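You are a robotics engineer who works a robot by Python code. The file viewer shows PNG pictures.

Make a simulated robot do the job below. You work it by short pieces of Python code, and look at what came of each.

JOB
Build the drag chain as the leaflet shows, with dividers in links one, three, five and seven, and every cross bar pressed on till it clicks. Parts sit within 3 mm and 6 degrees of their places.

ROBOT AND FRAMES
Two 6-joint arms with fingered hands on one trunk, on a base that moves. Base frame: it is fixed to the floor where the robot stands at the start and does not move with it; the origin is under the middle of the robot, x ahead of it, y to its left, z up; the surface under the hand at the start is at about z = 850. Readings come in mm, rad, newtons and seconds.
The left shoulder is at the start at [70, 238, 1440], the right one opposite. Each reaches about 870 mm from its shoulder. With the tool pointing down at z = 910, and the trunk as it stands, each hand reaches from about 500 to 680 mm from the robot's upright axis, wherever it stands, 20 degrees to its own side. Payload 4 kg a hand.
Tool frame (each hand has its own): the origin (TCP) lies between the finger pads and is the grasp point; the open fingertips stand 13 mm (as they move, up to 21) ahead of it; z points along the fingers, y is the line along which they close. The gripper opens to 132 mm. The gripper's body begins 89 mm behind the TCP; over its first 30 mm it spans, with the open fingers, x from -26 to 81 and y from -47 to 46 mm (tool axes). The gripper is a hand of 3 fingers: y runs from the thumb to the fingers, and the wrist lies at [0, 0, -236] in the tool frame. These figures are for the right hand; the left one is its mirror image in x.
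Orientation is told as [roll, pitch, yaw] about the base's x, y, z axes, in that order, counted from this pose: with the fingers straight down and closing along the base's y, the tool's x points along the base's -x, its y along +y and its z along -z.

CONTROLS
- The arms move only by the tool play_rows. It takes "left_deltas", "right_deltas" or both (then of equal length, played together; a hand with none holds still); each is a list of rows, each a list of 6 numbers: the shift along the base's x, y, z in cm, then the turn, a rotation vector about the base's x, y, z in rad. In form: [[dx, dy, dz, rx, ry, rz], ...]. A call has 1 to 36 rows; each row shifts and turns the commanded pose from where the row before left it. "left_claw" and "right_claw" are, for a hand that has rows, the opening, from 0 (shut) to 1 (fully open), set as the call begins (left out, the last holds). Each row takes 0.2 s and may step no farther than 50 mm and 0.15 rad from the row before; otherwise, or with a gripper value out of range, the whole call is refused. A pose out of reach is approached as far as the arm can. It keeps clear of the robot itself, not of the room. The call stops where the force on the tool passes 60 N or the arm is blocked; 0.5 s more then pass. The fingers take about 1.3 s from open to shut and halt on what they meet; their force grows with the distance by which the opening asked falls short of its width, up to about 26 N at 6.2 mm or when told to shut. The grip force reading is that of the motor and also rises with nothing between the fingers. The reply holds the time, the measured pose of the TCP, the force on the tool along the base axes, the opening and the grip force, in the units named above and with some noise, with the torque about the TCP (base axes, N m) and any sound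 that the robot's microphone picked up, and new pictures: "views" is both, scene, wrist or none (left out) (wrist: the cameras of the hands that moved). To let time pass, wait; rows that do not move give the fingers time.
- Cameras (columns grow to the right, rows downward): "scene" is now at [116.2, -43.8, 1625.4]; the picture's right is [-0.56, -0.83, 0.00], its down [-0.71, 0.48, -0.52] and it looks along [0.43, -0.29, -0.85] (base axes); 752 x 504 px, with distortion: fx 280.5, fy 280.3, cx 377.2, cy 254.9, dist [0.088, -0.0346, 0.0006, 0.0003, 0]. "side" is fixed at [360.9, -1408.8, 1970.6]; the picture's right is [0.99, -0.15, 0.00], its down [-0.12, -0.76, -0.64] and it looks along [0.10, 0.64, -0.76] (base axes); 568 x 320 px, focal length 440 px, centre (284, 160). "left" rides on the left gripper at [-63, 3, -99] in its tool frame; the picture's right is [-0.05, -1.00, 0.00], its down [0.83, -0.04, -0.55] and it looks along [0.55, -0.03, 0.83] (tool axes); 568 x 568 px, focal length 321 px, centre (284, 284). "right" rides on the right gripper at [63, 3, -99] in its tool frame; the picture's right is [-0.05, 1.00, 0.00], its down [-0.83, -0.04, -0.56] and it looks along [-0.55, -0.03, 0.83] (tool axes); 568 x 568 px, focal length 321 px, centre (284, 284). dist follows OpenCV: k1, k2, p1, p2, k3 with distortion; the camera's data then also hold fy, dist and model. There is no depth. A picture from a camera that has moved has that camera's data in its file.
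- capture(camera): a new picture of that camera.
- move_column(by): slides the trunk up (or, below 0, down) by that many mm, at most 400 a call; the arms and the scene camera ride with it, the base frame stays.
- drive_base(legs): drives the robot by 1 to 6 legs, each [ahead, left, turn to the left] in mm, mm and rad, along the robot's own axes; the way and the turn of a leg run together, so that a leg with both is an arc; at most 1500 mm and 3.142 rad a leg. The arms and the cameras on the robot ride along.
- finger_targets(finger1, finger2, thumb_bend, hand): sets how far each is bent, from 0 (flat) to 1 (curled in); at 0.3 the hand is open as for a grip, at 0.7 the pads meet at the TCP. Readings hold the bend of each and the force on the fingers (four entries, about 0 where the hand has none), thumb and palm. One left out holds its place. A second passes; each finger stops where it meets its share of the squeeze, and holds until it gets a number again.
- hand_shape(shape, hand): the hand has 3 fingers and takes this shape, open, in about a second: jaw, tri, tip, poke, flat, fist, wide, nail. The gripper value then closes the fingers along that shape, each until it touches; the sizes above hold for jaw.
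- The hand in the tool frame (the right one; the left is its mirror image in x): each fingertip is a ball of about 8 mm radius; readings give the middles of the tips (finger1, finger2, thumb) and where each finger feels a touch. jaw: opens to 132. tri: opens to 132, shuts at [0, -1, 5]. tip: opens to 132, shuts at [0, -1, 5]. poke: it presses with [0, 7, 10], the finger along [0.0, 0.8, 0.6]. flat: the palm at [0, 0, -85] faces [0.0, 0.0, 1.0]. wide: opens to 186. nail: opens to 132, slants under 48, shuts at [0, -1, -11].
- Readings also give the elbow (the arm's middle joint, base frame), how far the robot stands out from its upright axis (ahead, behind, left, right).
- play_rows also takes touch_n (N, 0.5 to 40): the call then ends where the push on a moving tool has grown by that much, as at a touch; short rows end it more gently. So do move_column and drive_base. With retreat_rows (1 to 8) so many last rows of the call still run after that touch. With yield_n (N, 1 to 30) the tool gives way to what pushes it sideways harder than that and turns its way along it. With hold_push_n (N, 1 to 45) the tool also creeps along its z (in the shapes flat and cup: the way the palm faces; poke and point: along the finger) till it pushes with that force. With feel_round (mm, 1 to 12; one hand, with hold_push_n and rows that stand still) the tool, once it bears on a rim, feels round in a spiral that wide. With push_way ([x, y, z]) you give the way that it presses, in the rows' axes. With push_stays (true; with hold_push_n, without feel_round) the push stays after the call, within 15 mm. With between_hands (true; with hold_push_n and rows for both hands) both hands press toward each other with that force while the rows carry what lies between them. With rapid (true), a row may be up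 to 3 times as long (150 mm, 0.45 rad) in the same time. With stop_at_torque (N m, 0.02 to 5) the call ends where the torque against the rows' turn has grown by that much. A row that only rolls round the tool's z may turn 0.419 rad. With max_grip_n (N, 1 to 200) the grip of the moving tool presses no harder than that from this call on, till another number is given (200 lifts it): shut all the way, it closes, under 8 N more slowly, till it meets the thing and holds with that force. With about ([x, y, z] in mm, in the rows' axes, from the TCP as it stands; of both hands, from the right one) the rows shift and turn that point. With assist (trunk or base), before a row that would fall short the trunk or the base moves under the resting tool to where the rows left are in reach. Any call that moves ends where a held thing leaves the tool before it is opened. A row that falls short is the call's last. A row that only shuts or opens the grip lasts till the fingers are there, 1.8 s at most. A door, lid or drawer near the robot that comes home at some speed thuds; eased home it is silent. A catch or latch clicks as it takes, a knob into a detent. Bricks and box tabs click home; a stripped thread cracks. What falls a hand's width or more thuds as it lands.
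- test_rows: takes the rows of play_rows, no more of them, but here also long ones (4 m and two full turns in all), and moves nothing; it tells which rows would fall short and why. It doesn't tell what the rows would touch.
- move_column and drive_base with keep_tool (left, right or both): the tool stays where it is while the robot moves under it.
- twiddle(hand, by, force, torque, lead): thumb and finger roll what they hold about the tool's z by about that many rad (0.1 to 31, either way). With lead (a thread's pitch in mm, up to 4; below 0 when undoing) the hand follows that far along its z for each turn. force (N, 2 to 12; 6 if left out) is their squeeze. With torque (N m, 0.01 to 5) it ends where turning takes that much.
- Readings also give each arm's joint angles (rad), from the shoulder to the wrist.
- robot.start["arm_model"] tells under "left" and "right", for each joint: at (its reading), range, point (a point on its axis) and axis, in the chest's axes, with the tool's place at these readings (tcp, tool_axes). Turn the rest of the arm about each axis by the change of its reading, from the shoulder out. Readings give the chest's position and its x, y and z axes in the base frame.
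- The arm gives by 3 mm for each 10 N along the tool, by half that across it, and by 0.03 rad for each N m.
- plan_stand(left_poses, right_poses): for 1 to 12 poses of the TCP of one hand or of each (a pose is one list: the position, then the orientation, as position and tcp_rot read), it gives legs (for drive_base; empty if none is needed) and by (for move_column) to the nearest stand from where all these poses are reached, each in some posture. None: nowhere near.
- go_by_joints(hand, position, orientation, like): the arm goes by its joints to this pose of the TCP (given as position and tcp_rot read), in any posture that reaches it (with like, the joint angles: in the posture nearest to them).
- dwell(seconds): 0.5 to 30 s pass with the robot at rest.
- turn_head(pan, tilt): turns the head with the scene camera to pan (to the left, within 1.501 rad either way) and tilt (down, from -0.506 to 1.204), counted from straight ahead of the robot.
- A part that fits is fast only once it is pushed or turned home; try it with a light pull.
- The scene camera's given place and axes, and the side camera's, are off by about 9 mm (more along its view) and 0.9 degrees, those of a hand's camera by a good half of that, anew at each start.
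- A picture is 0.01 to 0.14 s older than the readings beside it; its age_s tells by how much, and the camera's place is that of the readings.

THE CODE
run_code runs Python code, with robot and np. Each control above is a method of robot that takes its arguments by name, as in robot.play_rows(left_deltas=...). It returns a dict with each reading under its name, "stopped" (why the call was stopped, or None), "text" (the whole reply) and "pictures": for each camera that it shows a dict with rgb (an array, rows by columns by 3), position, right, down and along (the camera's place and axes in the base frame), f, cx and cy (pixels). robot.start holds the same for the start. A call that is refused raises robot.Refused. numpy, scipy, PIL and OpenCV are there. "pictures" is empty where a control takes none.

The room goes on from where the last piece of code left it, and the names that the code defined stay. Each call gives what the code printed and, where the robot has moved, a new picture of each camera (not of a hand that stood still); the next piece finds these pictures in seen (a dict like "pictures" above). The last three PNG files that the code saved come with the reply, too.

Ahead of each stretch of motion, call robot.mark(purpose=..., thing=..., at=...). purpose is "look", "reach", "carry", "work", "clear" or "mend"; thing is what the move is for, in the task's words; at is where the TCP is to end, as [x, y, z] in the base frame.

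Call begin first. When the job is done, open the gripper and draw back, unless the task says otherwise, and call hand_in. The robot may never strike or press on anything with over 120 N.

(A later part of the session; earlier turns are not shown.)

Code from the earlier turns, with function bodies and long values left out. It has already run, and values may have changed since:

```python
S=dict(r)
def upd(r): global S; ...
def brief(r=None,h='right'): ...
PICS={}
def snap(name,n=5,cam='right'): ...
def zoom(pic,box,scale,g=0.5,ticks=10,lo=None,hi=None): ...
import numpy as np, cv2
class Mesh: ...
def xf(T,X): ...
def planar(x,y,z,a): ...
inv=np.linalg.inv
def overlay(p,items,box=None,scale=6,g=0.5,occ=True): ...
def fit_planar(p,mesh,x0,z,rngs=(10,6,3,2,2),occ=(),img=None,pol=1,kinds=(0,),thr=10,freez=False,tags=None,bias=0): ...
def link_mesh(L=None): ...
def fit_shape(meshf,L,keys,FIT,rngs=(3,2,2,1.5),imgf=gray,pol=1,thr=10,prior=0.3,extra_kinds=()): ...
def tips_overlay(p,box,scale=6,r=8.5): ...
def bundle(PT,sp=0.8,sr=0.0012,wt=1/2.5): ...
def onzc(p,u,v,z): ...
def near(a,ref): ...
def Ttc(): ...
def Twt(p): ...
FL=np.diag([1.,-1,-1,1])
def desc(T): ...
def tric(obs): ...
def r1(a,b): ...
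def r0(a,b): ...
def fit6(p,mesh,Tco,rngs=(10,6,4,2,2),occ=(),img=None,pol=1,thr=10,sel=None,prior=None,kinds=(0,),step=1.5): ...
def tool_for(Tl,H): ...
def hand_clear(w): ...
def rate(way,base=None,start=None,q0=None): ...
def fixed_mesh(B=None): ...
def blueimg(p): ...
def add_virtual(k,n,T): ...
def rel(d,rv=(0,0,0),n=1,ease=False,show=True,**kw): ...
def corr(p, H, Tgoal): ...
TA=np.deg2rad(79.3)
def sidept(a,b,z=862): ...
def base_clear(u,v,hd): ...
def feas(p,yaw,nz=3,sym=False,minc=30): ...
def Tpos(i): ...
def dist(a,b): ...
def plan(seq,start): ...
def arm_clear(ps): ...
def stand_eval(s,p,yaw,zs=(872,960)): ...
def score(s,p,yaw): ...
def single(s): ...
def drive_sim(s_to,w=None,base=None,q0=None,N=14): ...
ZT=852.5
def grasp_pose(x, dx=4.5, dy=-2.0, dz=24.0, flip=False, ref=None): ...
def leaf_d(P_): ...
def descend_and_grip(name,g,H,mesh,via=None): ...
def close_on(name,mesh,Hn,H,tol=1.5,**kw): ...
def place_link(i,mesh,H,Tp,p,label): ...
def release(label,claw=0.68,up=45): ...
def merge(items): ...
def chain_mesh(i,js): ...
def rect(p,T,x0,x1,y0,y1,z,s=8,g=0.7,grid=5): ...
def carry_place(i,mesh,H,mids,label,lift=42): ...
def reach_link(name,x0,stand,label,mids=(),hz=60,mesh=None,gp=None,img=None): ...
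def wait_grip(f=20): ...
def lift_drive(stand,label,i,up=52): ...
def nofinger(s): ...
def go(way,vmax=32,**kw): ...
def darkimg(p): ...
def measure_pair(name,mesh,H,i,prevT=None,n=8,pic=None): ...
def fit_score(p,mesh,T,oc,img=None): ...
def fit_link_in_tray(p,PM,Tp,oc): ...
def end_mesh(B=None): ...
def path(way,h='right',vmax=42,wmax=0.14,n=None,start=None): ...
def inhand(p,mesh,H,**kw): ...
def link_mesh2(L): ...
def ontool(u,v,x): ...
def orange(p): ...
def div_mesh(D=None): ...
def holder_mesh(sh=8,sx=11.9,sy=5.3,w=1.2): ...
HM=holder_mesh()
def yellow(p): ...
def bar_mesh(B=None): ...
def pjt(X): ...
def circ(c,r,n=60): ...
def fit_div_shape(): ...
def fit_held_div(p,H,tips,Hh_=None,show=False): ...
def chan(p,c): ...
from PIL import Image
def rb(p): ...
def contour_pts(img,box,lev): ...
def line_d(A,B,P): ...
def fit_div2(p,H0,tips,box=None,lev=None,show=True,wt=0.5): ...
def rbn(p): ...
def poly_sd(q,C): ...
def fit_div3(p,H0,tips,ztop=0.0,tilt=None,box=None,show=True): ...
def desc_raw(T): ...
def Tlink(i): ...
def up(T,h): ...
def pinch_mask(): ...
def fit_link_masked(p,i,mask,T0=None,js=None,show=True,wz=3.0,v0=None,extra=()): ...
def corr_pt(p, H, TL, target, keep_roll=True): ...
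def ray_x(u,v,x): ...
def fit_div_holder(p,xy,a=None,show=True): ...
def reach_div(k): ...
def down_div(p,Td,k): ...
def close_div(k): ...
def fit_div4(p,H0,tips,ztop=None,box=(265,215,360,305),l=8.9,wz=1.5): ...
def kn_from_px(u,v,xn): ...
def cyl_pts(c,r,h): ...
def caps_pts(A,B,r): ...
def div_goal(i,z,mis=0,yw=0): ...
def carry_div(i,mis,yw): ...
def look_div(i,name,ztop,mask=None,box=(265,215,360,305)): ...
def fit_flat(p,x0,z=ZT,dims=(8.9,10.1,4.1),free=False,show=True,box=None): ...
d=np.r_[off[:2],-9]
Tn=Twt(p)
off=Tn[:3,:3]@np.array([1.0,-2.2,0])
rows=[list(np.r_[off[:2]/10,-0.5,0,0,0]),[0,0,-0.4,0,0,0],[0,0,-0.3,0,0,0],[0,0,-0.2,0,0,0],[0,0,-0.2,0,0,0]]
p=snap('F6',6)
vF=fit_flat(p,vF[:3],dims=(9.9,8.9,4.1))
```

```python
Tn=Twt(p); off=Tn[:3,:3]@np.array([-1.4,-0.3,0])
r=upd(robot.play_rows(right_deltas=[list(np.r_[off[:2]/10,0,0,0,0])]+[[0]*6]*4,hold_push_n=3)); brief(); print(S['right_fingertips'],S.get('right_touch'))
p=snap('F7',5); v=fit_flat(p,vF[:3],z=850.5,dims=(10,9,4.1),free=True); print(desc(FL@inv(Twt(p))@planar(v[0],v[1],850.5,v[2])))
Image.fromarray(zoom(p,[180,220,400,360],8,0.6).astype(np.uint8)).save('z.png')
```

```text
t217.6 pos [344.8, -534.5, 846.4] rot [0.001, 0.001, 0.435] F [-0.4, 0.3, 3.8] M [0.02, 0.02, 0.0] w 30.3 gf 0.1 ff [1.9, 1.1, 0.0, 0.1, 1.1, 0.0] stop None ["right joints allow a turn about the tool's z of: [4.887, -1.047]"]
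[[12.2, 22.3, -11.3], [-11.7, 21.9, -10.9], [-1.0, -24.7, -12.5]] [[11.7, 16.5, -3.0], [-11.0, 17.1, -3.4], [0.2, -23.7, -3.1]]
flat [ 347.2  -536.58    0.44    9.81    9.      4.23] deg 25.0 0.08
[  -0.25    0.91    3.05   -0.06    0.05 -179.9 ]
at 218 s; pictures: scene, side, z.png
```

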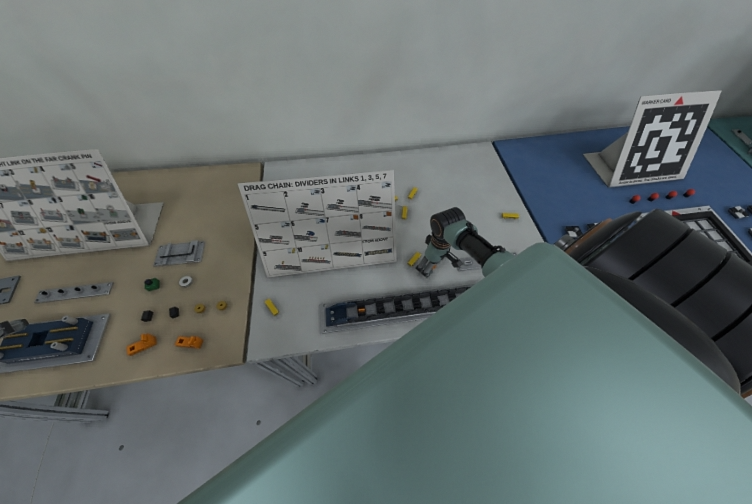

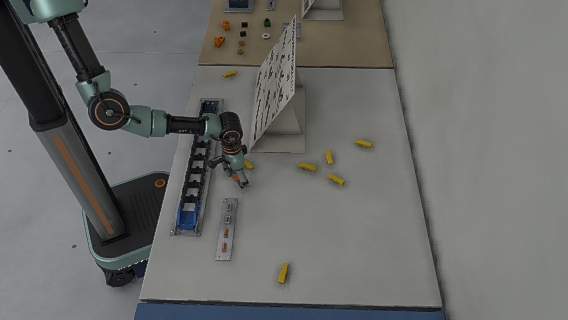

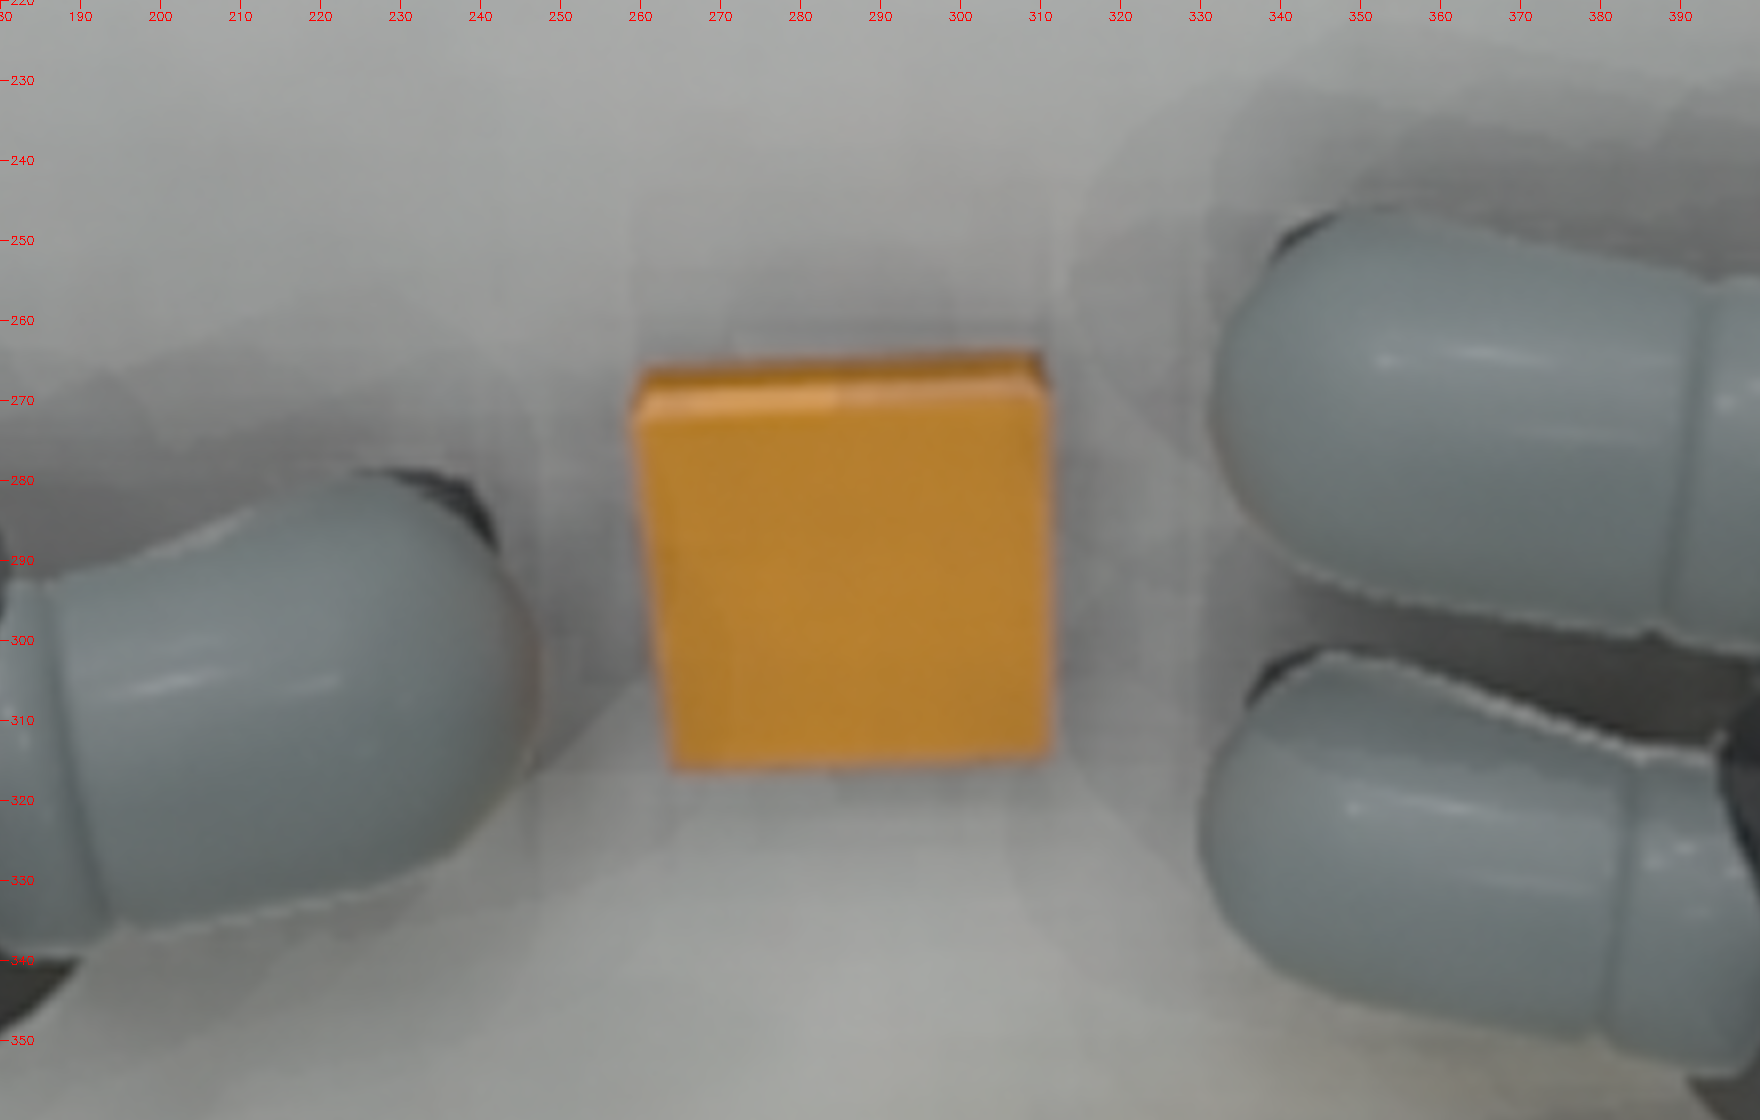

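```python
ZT2=850.2
r=upd(robot.play_rows(right_deltas=[[0]*6]*6,right_claw=0.0,max_grip_n=5,hold_push_n=3)); brief(); print(S['right_fingertips'],S.get('right_touch'),S['right_bend'])
p=snap('F8',5)
Image.fromarray(zoom(p,[180,220,400,360],8,0.6).astype(np.uint8)).save('z.png')
```

```text
t219.3 pos [344.6, -534.3, 846.3] rot [0.001, 0.001, 0.435] F [0.0, 0.3, 2.5] M [-0.03, 0.03, 0.03] w 12.6 gf 5.5 ff [2.4, 2.3, 0.1, 0.0, 5.0, 0.0] stop None ["right joints allow a turn about the tool's z of: [4.887, -1.047]"]
[[12.0, 12.5, -10.8], [-11.4, 12.3, -10.7], [-0.4, -17.2, -11.6]] [[9.1, 6.9, -5.9], [-9.4, 6.4, -6.1], [0.0, -11.6, -5.7]] [0.73, 0.73, 0.54]
at 219 s; pictures: scene, right, side, z.png
```

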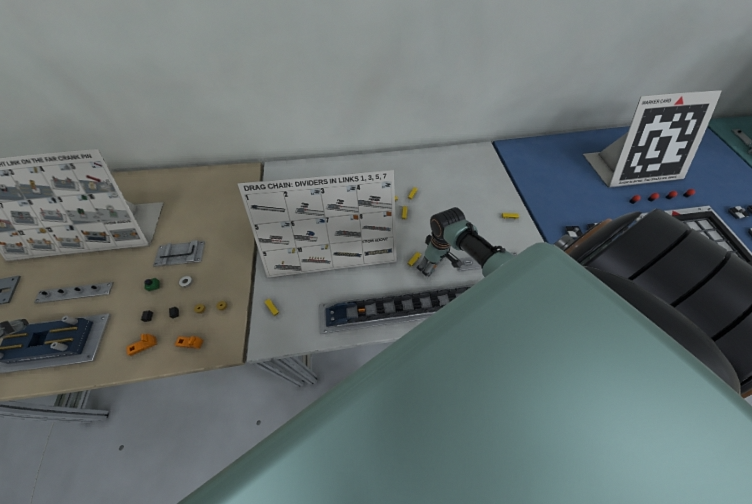

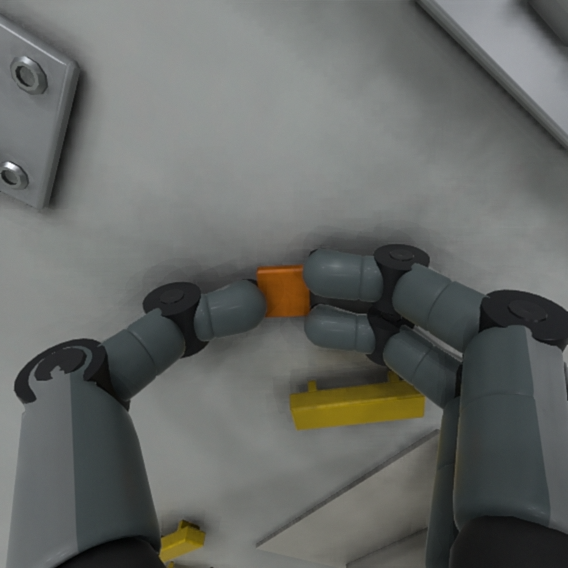

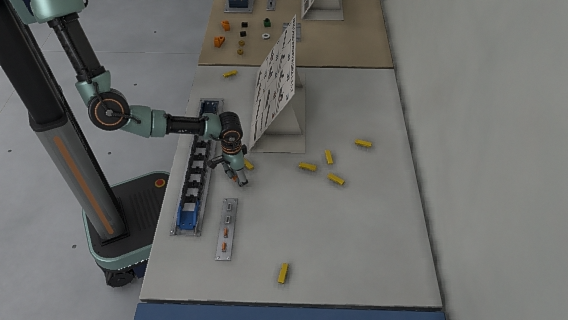

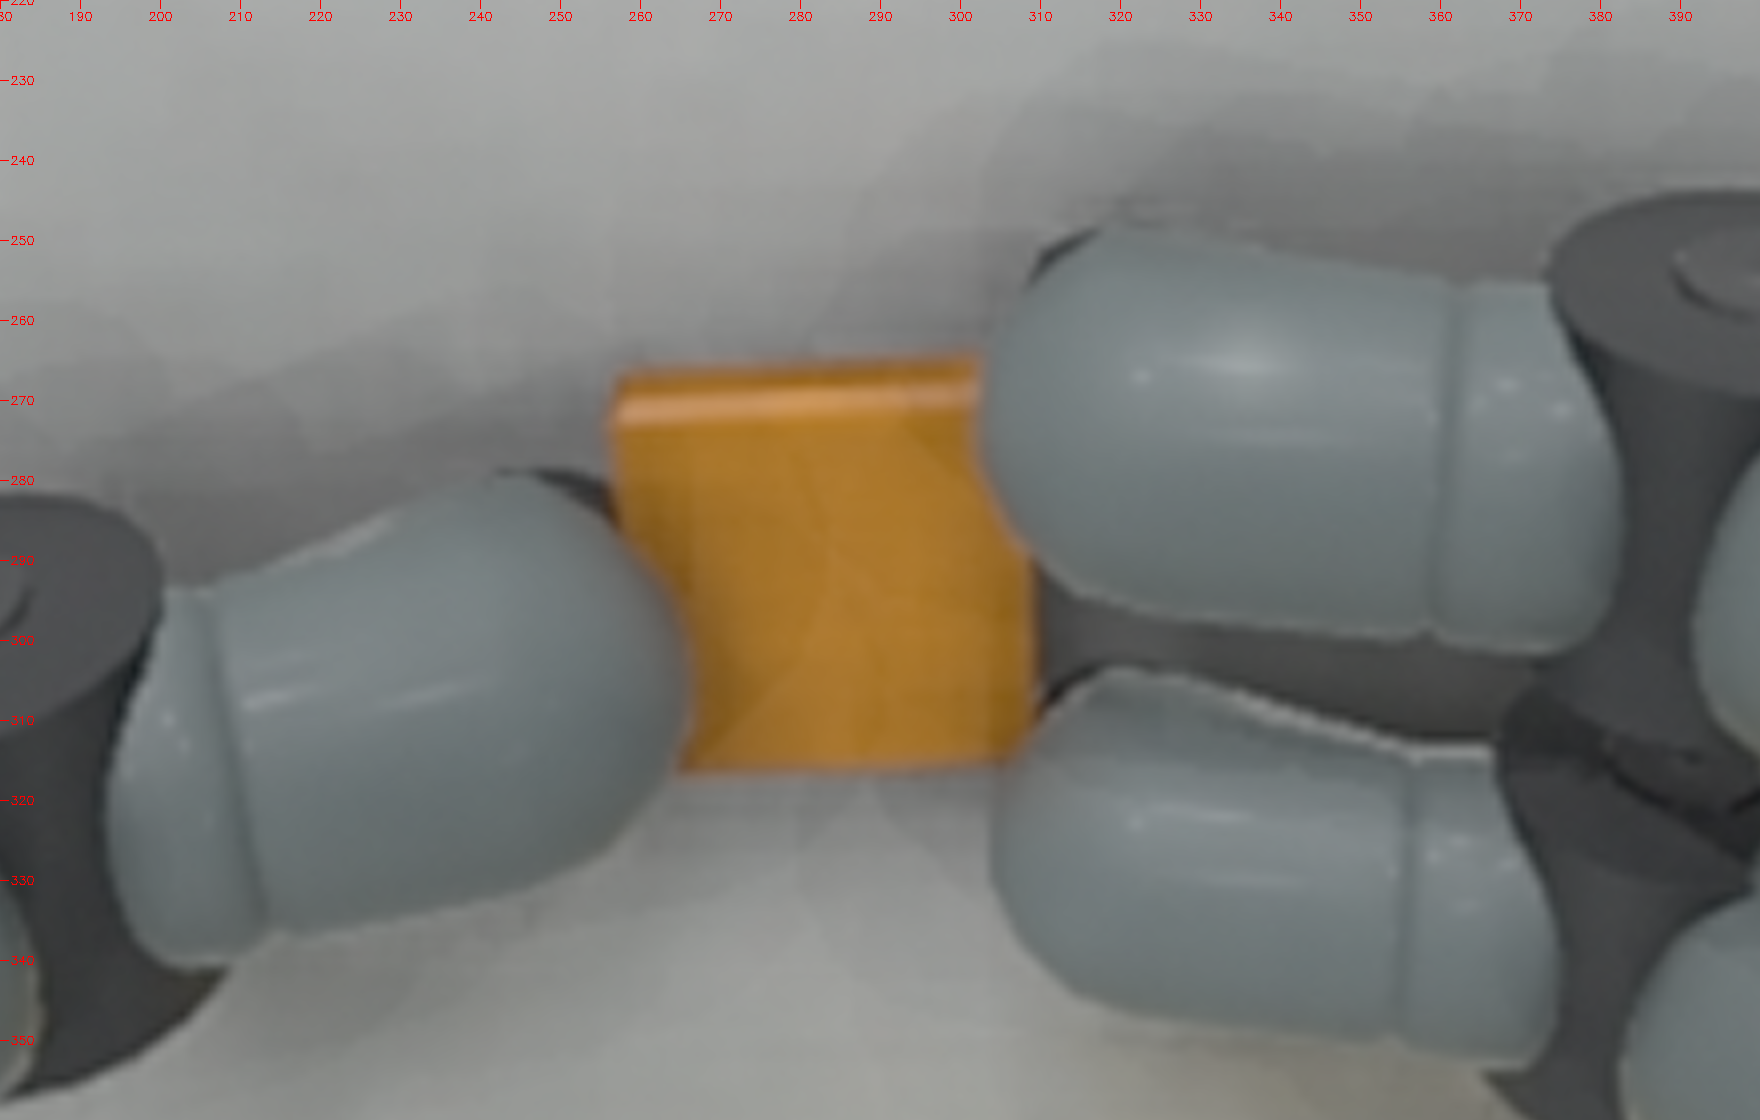

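```python
rel([0,0,24],n=3)
print(S['right_fingertips'],S.get('right_touch'),S['right_bend'])
p=snap('F9',5)
Image.fromarray(np.hstack([zoom(PICS['F8'],[230,240,340,350],8,0.6),zoom(p,[230,240,340,350],8,0.6)]).astype(np.uint8)).save('z.png')
```

```text
t220.3 pos [344.1, -536.5, 869.4] rot [0.001, 0.001, 0.435] F [0.6, -0.5, -0.9] M [-0.03, 0.01, 0.02] w 11.8 gf 5.5 ff [2.0, 2.0, 0.0, 0.0, 3.8, 0.0] stop None ["right joints allow a turn about the tool's z of: [4.887, -1.047]"]
[[12.0, 12.5, -10.8], [-11.4, 12.3, -10.7], [-0.4, -17.2, -11.6]] [[8.9, 6.8, -4.6], [-8.8, 6.8, -5.1], [0.0, -11.1, -3.5]] [0.73, 0.73, 0.54]
at 220 s; pictures: scene, right, side, z.png
```

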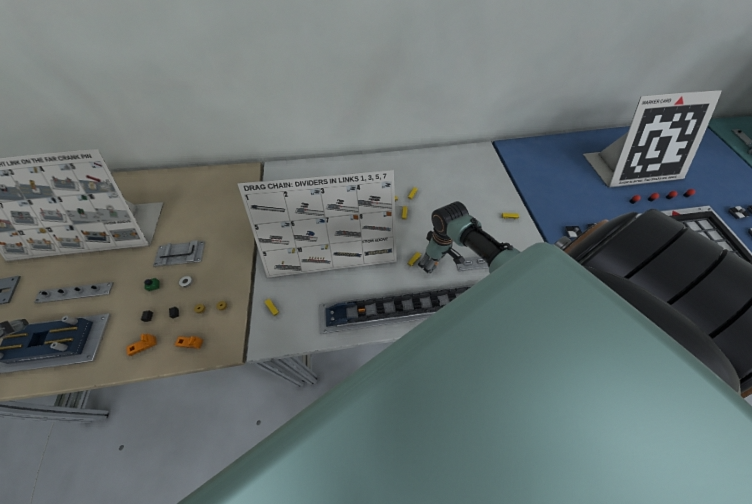

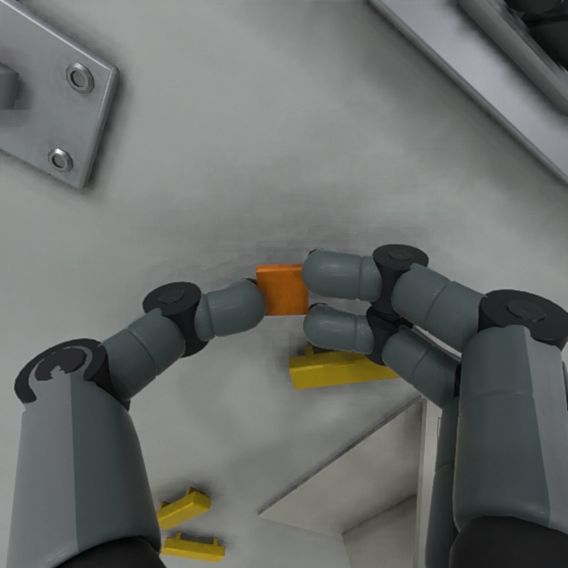

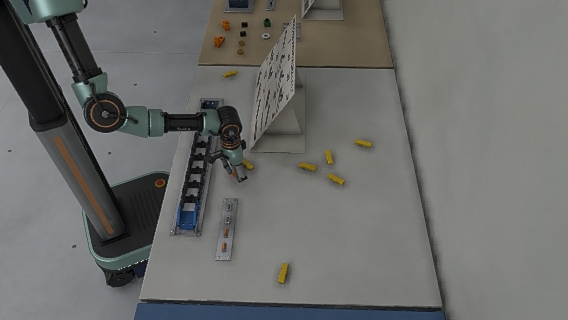

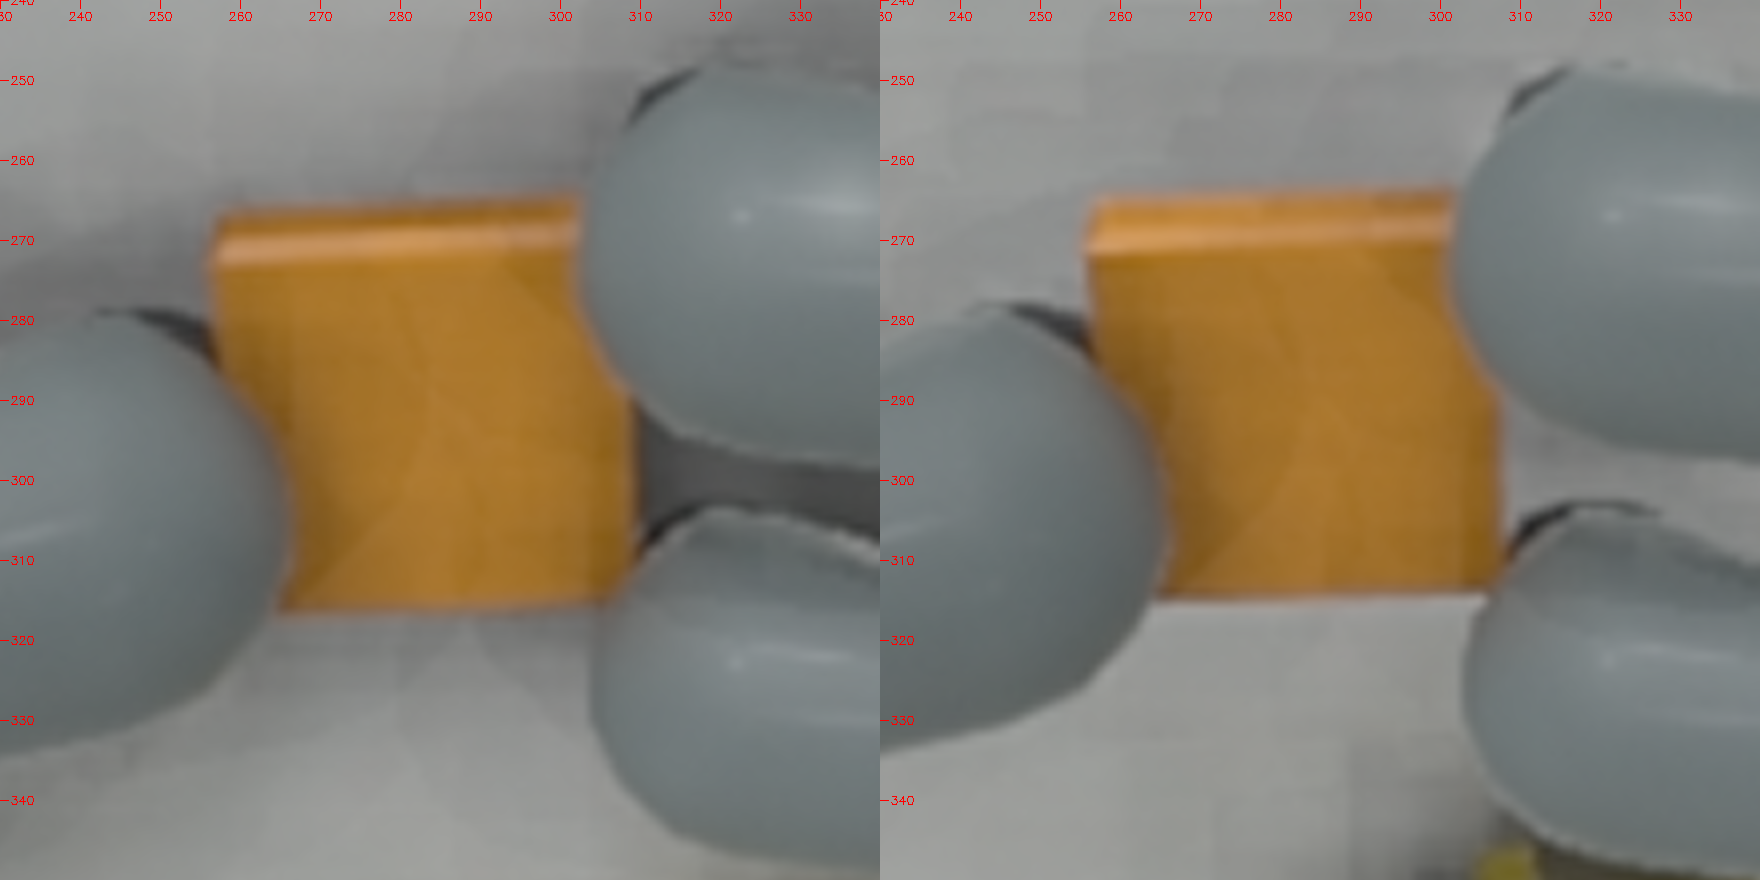

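```python
Th=planar(317.0,-649.0,854.2,TA)
HF=planar(-0.2,2.3,2.2,0)     # flat divider in the hand: origin at the middle of its underside, x along its height
def flat_goal(Th,h=0,x=7.0,y=16.5): return Th@planar(x,y,h,np.pi/2)
g=tool_for(flat_goal(Th),HF); print(g.round(3))
robot.mark(purpose='mend',thing='fallen divider',at=list(g[:3]))
way=[np.r_[(np.array(S['right_position'][:2])+g[:2])/2,871,0,0,(0.435+g[5])/2],g+[0,0,13,0,0,0]]
print(rate(way))
go(way,vmax=14,n=12,check=True)
print(S['right_fingertips'],S.get('right_touch'))
p=snap('F10',6)
Image.fromarray(overlay(p,[(HM,Th)],box=[180,210,400,380],scale=8).astype(np.uint8)).save('z.png')
```

```text
[ 302.32 -636.76  852.      0.      0.     -0.19]
{'n': 6, 'err': 0.2, 'q1': -0.22, 'q2': (0.56, 0.76), 'q4': (1.23, 1.31), 'q6': -1.29, 'q7': (-1.88, -1.36), 'arm': 147, 'hand': 56}
t223.1 pos [303.9, -636.6, 864.7] rot [-0.006, -0.002, -0.181] F [-0.3, -0.3, 0.4] M [0.01, -0.02, -0.03] w 11.7 gf 4.8 ff [2.0, 1.8, 0.1, 0.0, 3.8, 0.1] stop None ["right joints allow a turn about the tool's z of: [4.363, -1.571]"]
[[12.0, 12.5, -10.8], [-11.4, 12.3, -10.7], [-0.4, -17.2, -11.6]] [[9.5, 7.7, -4.6], [-8.9, 6.8, -3.5], [-0.7, -10.4, -3.3]]
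at 223 s; pictures: scene, right, side, z.png
```

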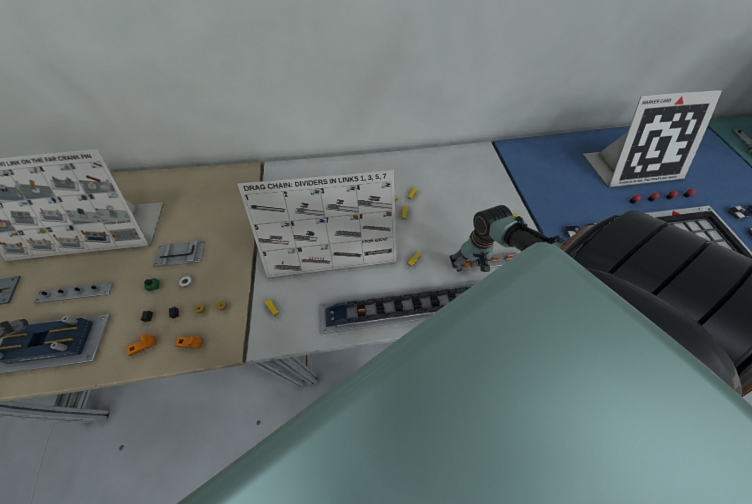

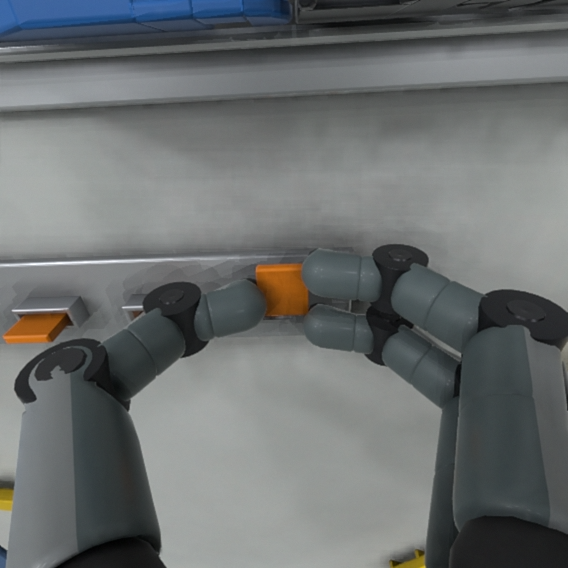

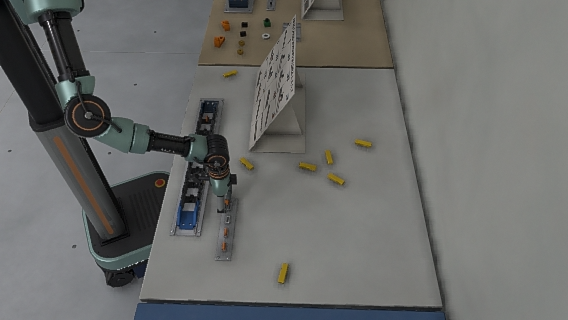

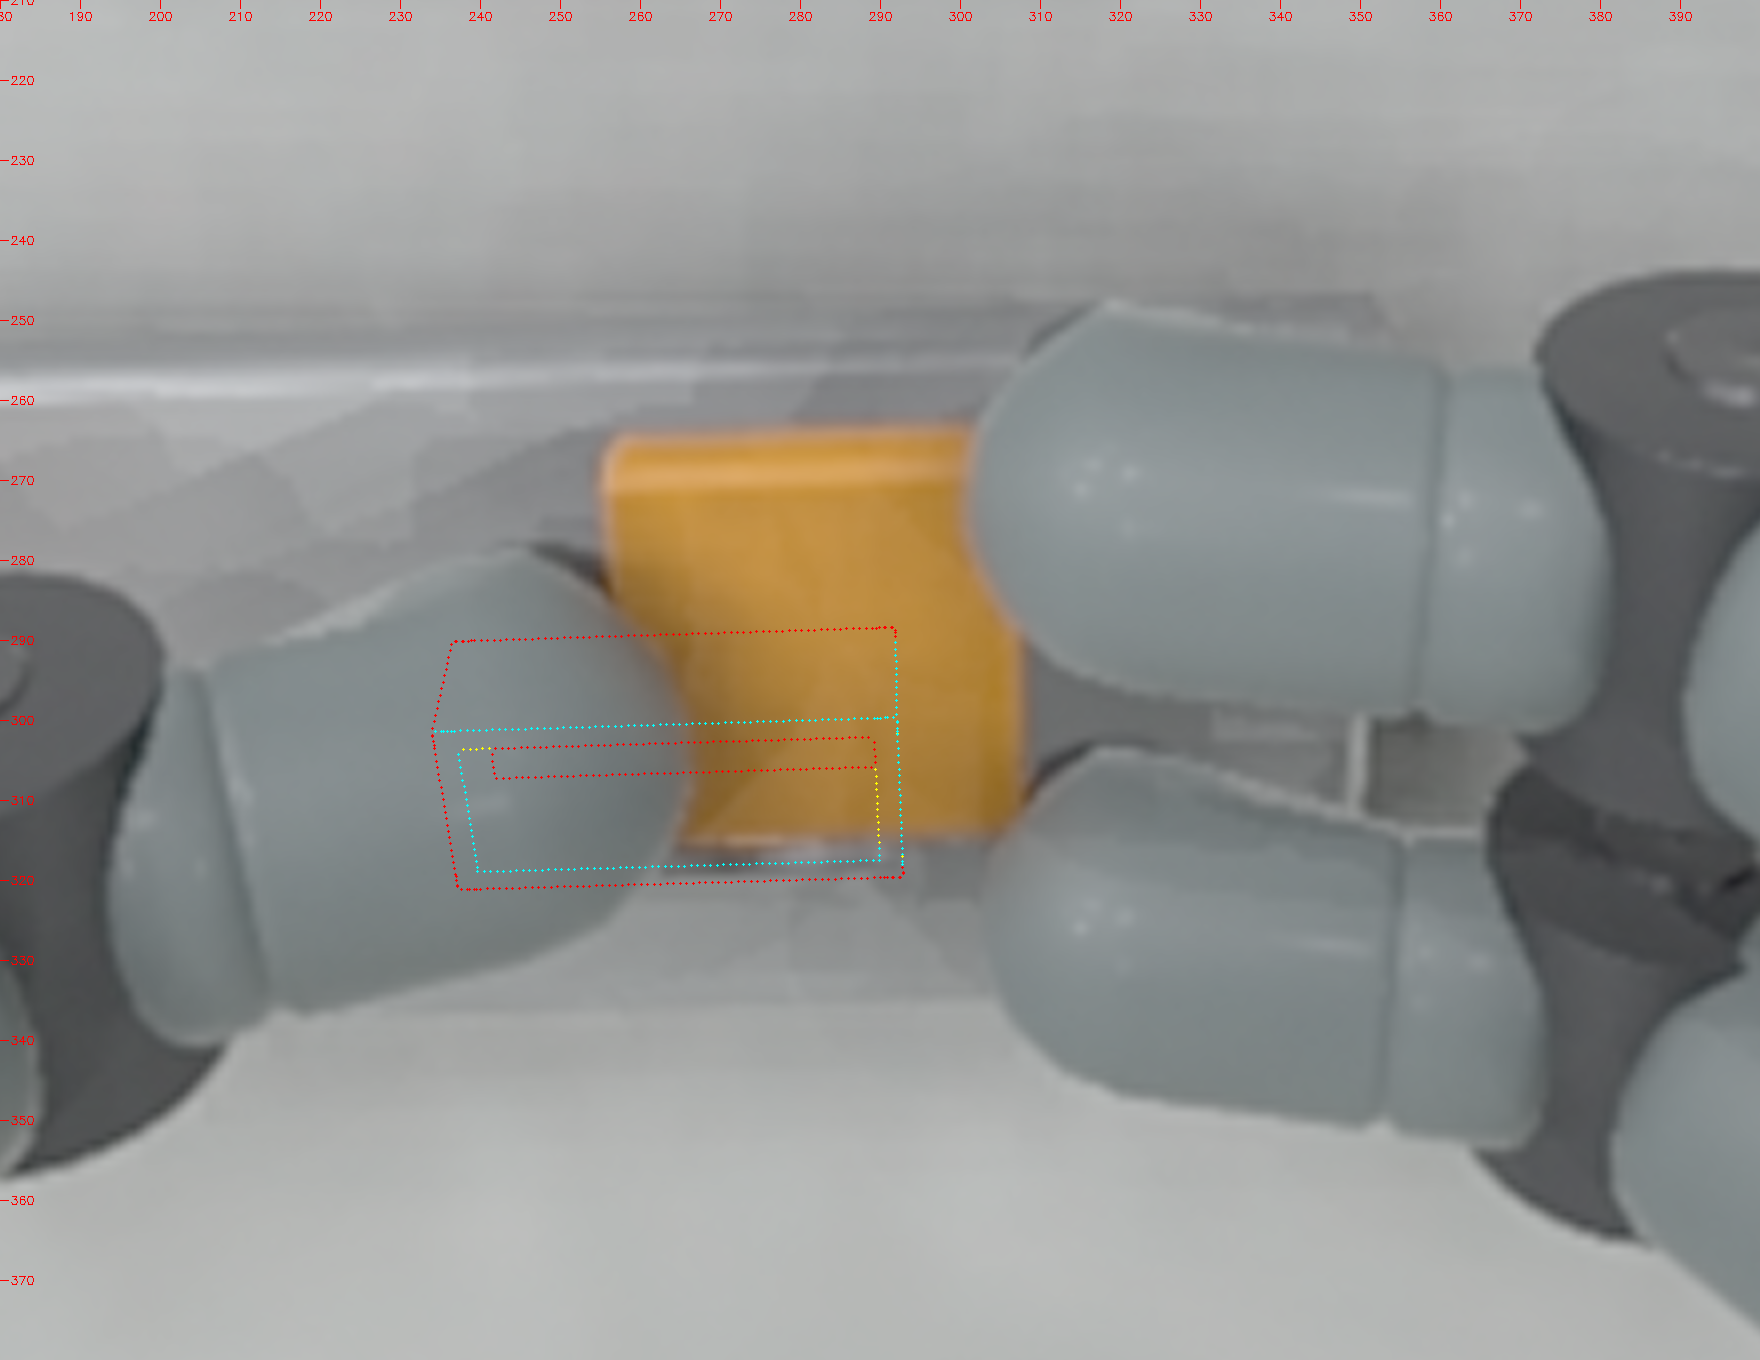

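```python
def boxmesh(x0,x1,y0,y1,z0,z1):
    M=Mesh(); V=np.array([[x,y,z] for x in (x0,x1) for y in (y0,y1) for z in (z0,z1)],float)
    F=[(0,1,3,2),(4,6,7,5),(0,4,5,1),(2,3,7,6),(0,2,6,4),(1,5,7,3)]
    M.tri=np.array([[V[f[0]],V[f[i]],V[f[i+1]]] for f in F for i in (1,2)]); E={tuple(sorted((f[i],f[(i+1)%4]))) for f in F for i in range(4)}
    M.edg=np.array([[V[a],V[b]] for a,b in sorted(E)]); M.tag=np.zeros(len(E),int); return M
def holder_mesh(w=21.5,e=34.7,P=46.6,t=4.0,sx=12.0,sy=5.3,sh=8.0):
    it=[(boxmesh(-3*P-e,e,-w,w,-t,0),np.eye(4))]+[(boxmesh(-sx,sx,-sy,sy,0,sh),planar(-P*k,0,0,0)) for k in range(4)]
    M=Mesh(); M.tri=np.concatenate([xf(T,m.tri.reshape(-1,3)).reshape(-1,3,3) for m,T in it]); M.edg=np.concatenate([xf(T,m.edg.reshape(-1,3)).reshape(-1,2,3) for m,T in it]); M.tag=np.zeros(len(M.edg),int); return M
HP=holder_mesh()
ims=[overlay(PICS['W1d'],[(HP,Th)],box=[40,80,470,370],scale=4),overlay(PICS['F4'],[(HP,Th)],box=[0,0,215,200],scale=4),overlay(p,[(HP,Th)],box=[0,240,430,350],scale=4)]
W=max(i.shape[1] for i in ims)
Image.fromarray(np.vstack([ims[0],ims[2]]).astype(np.uint8)).save('z.png'); Image.fromarray(ims[1].astype(np.uint8)).save('z2.png')
```

```text
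at 223 s; pictures: z.png, z2.png
```

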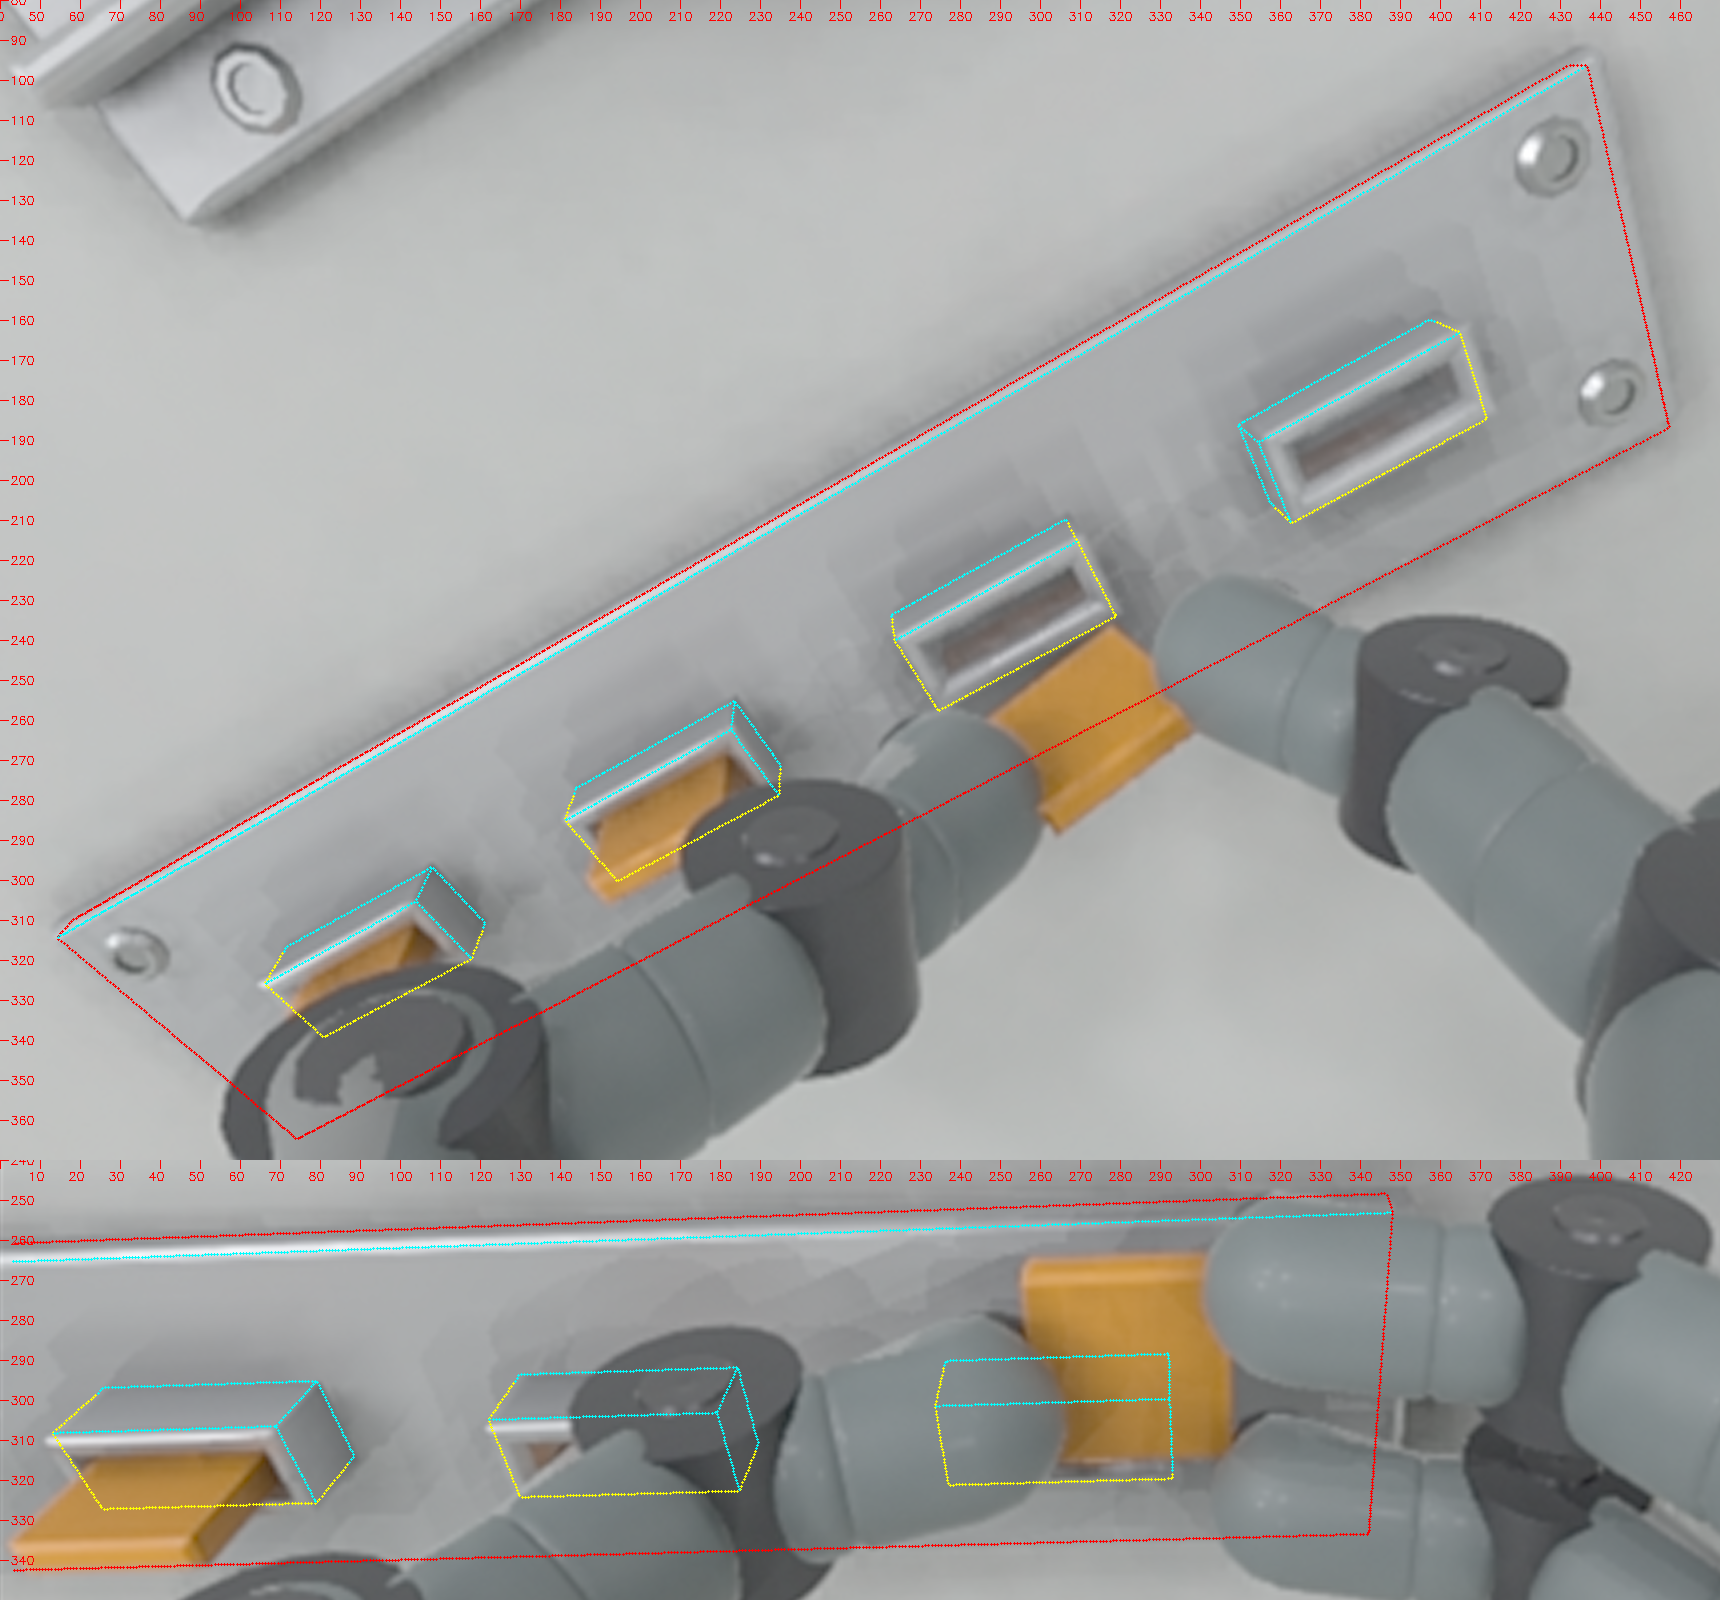

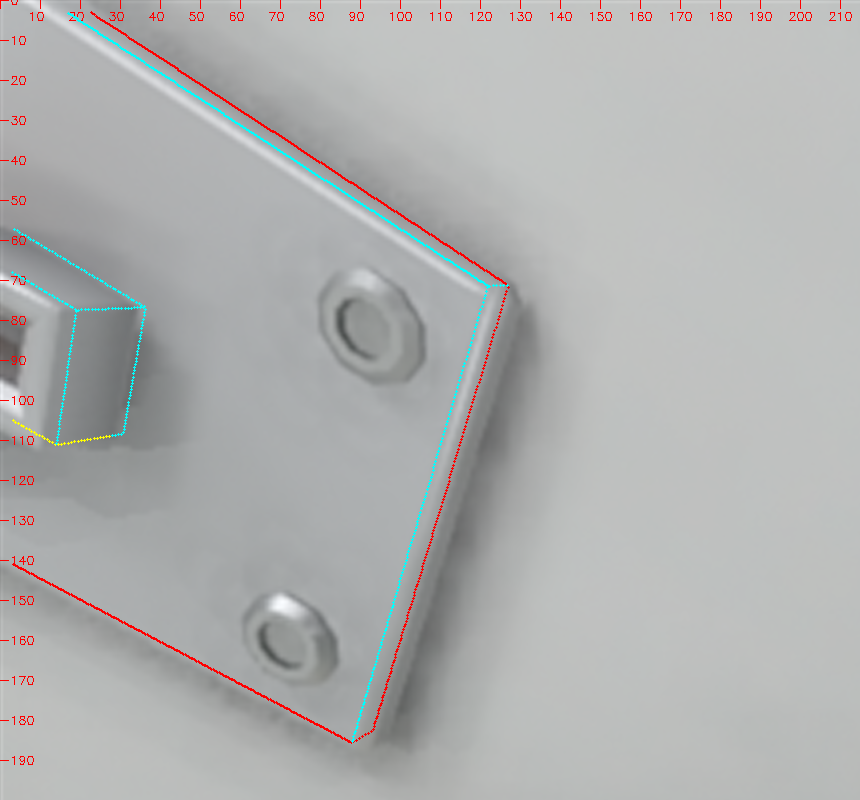

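```python
Th=planar(317.2,-648.9,855.0,TA); HP=holder_mesh(w=22,e=35.4,t=4.8)
print('now',desc(inv(Th)@Twt(p)@FL@HF))
d,rv=corr(p,HF,flat_goal(Th,0,7.3,17.0)); print(d,rv)
rows=[list(np.r_[d[:2]/10,-0.2,0,0,0])]+[[0,0,-0.3,0,0,0]]*3+[[0,0,-0.15,0,0,0]]*2
r=upd(robot.play_rows(right_deltas=rows,touch_n=1.5)); brief(); print(S['right_fingertips'],S.get('right_touch'))
p=snap('F11',6); print('now',desc(inv(Th)@Twt(p)@FL@HF))
Image.fromarray(overlay(p,[(HP,Th)],box=[180,230,400,380],scale=8).astype(np.uint8)).save('z.png')
```

```text
now [ 8.49 16.05 13.03  0.26  0.1  90.33]
[ -1.14  -0.99 -13.02] [ 0.    0.   -0.01]
t225.0 pos [300.8, -636.5, 852.6] rot [-0.004, 0.0, -0.188] F [-0.2, -1.0, -0.4] M [0.01, -0.04, -0.04] w 11.7 gf 4.8 ff [1.9, 1.8, 0.0, 0.1, 3.9, 0.1] stop stopped in row 6 (right hand): the force on the tool changed by as much as was asked; the commanded pose now lies on the row's line, as far along as the tool got ["right joints allow a turn about the tool's z of: [4.363, -1.571]", "stopped in row 6 (right hand): the force on the tool changed by as much as was asked; the commanded pose now lies on the row's line, as far along as the tool got"]
[[12.0, 12.5, -10.8], [-11.4, 12.3, -10.7], [-0.4, -17.2, -11.6]] [[8.9, 7.2, -3.7], [-8.8, 6.6, -4.4], [0.2, -11.3, -4.0]]
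now [ 6.61 15.3   0.23  0.22  0.1  89.9 ]
at 225 s; pictures: scene, right, side, z.png
```

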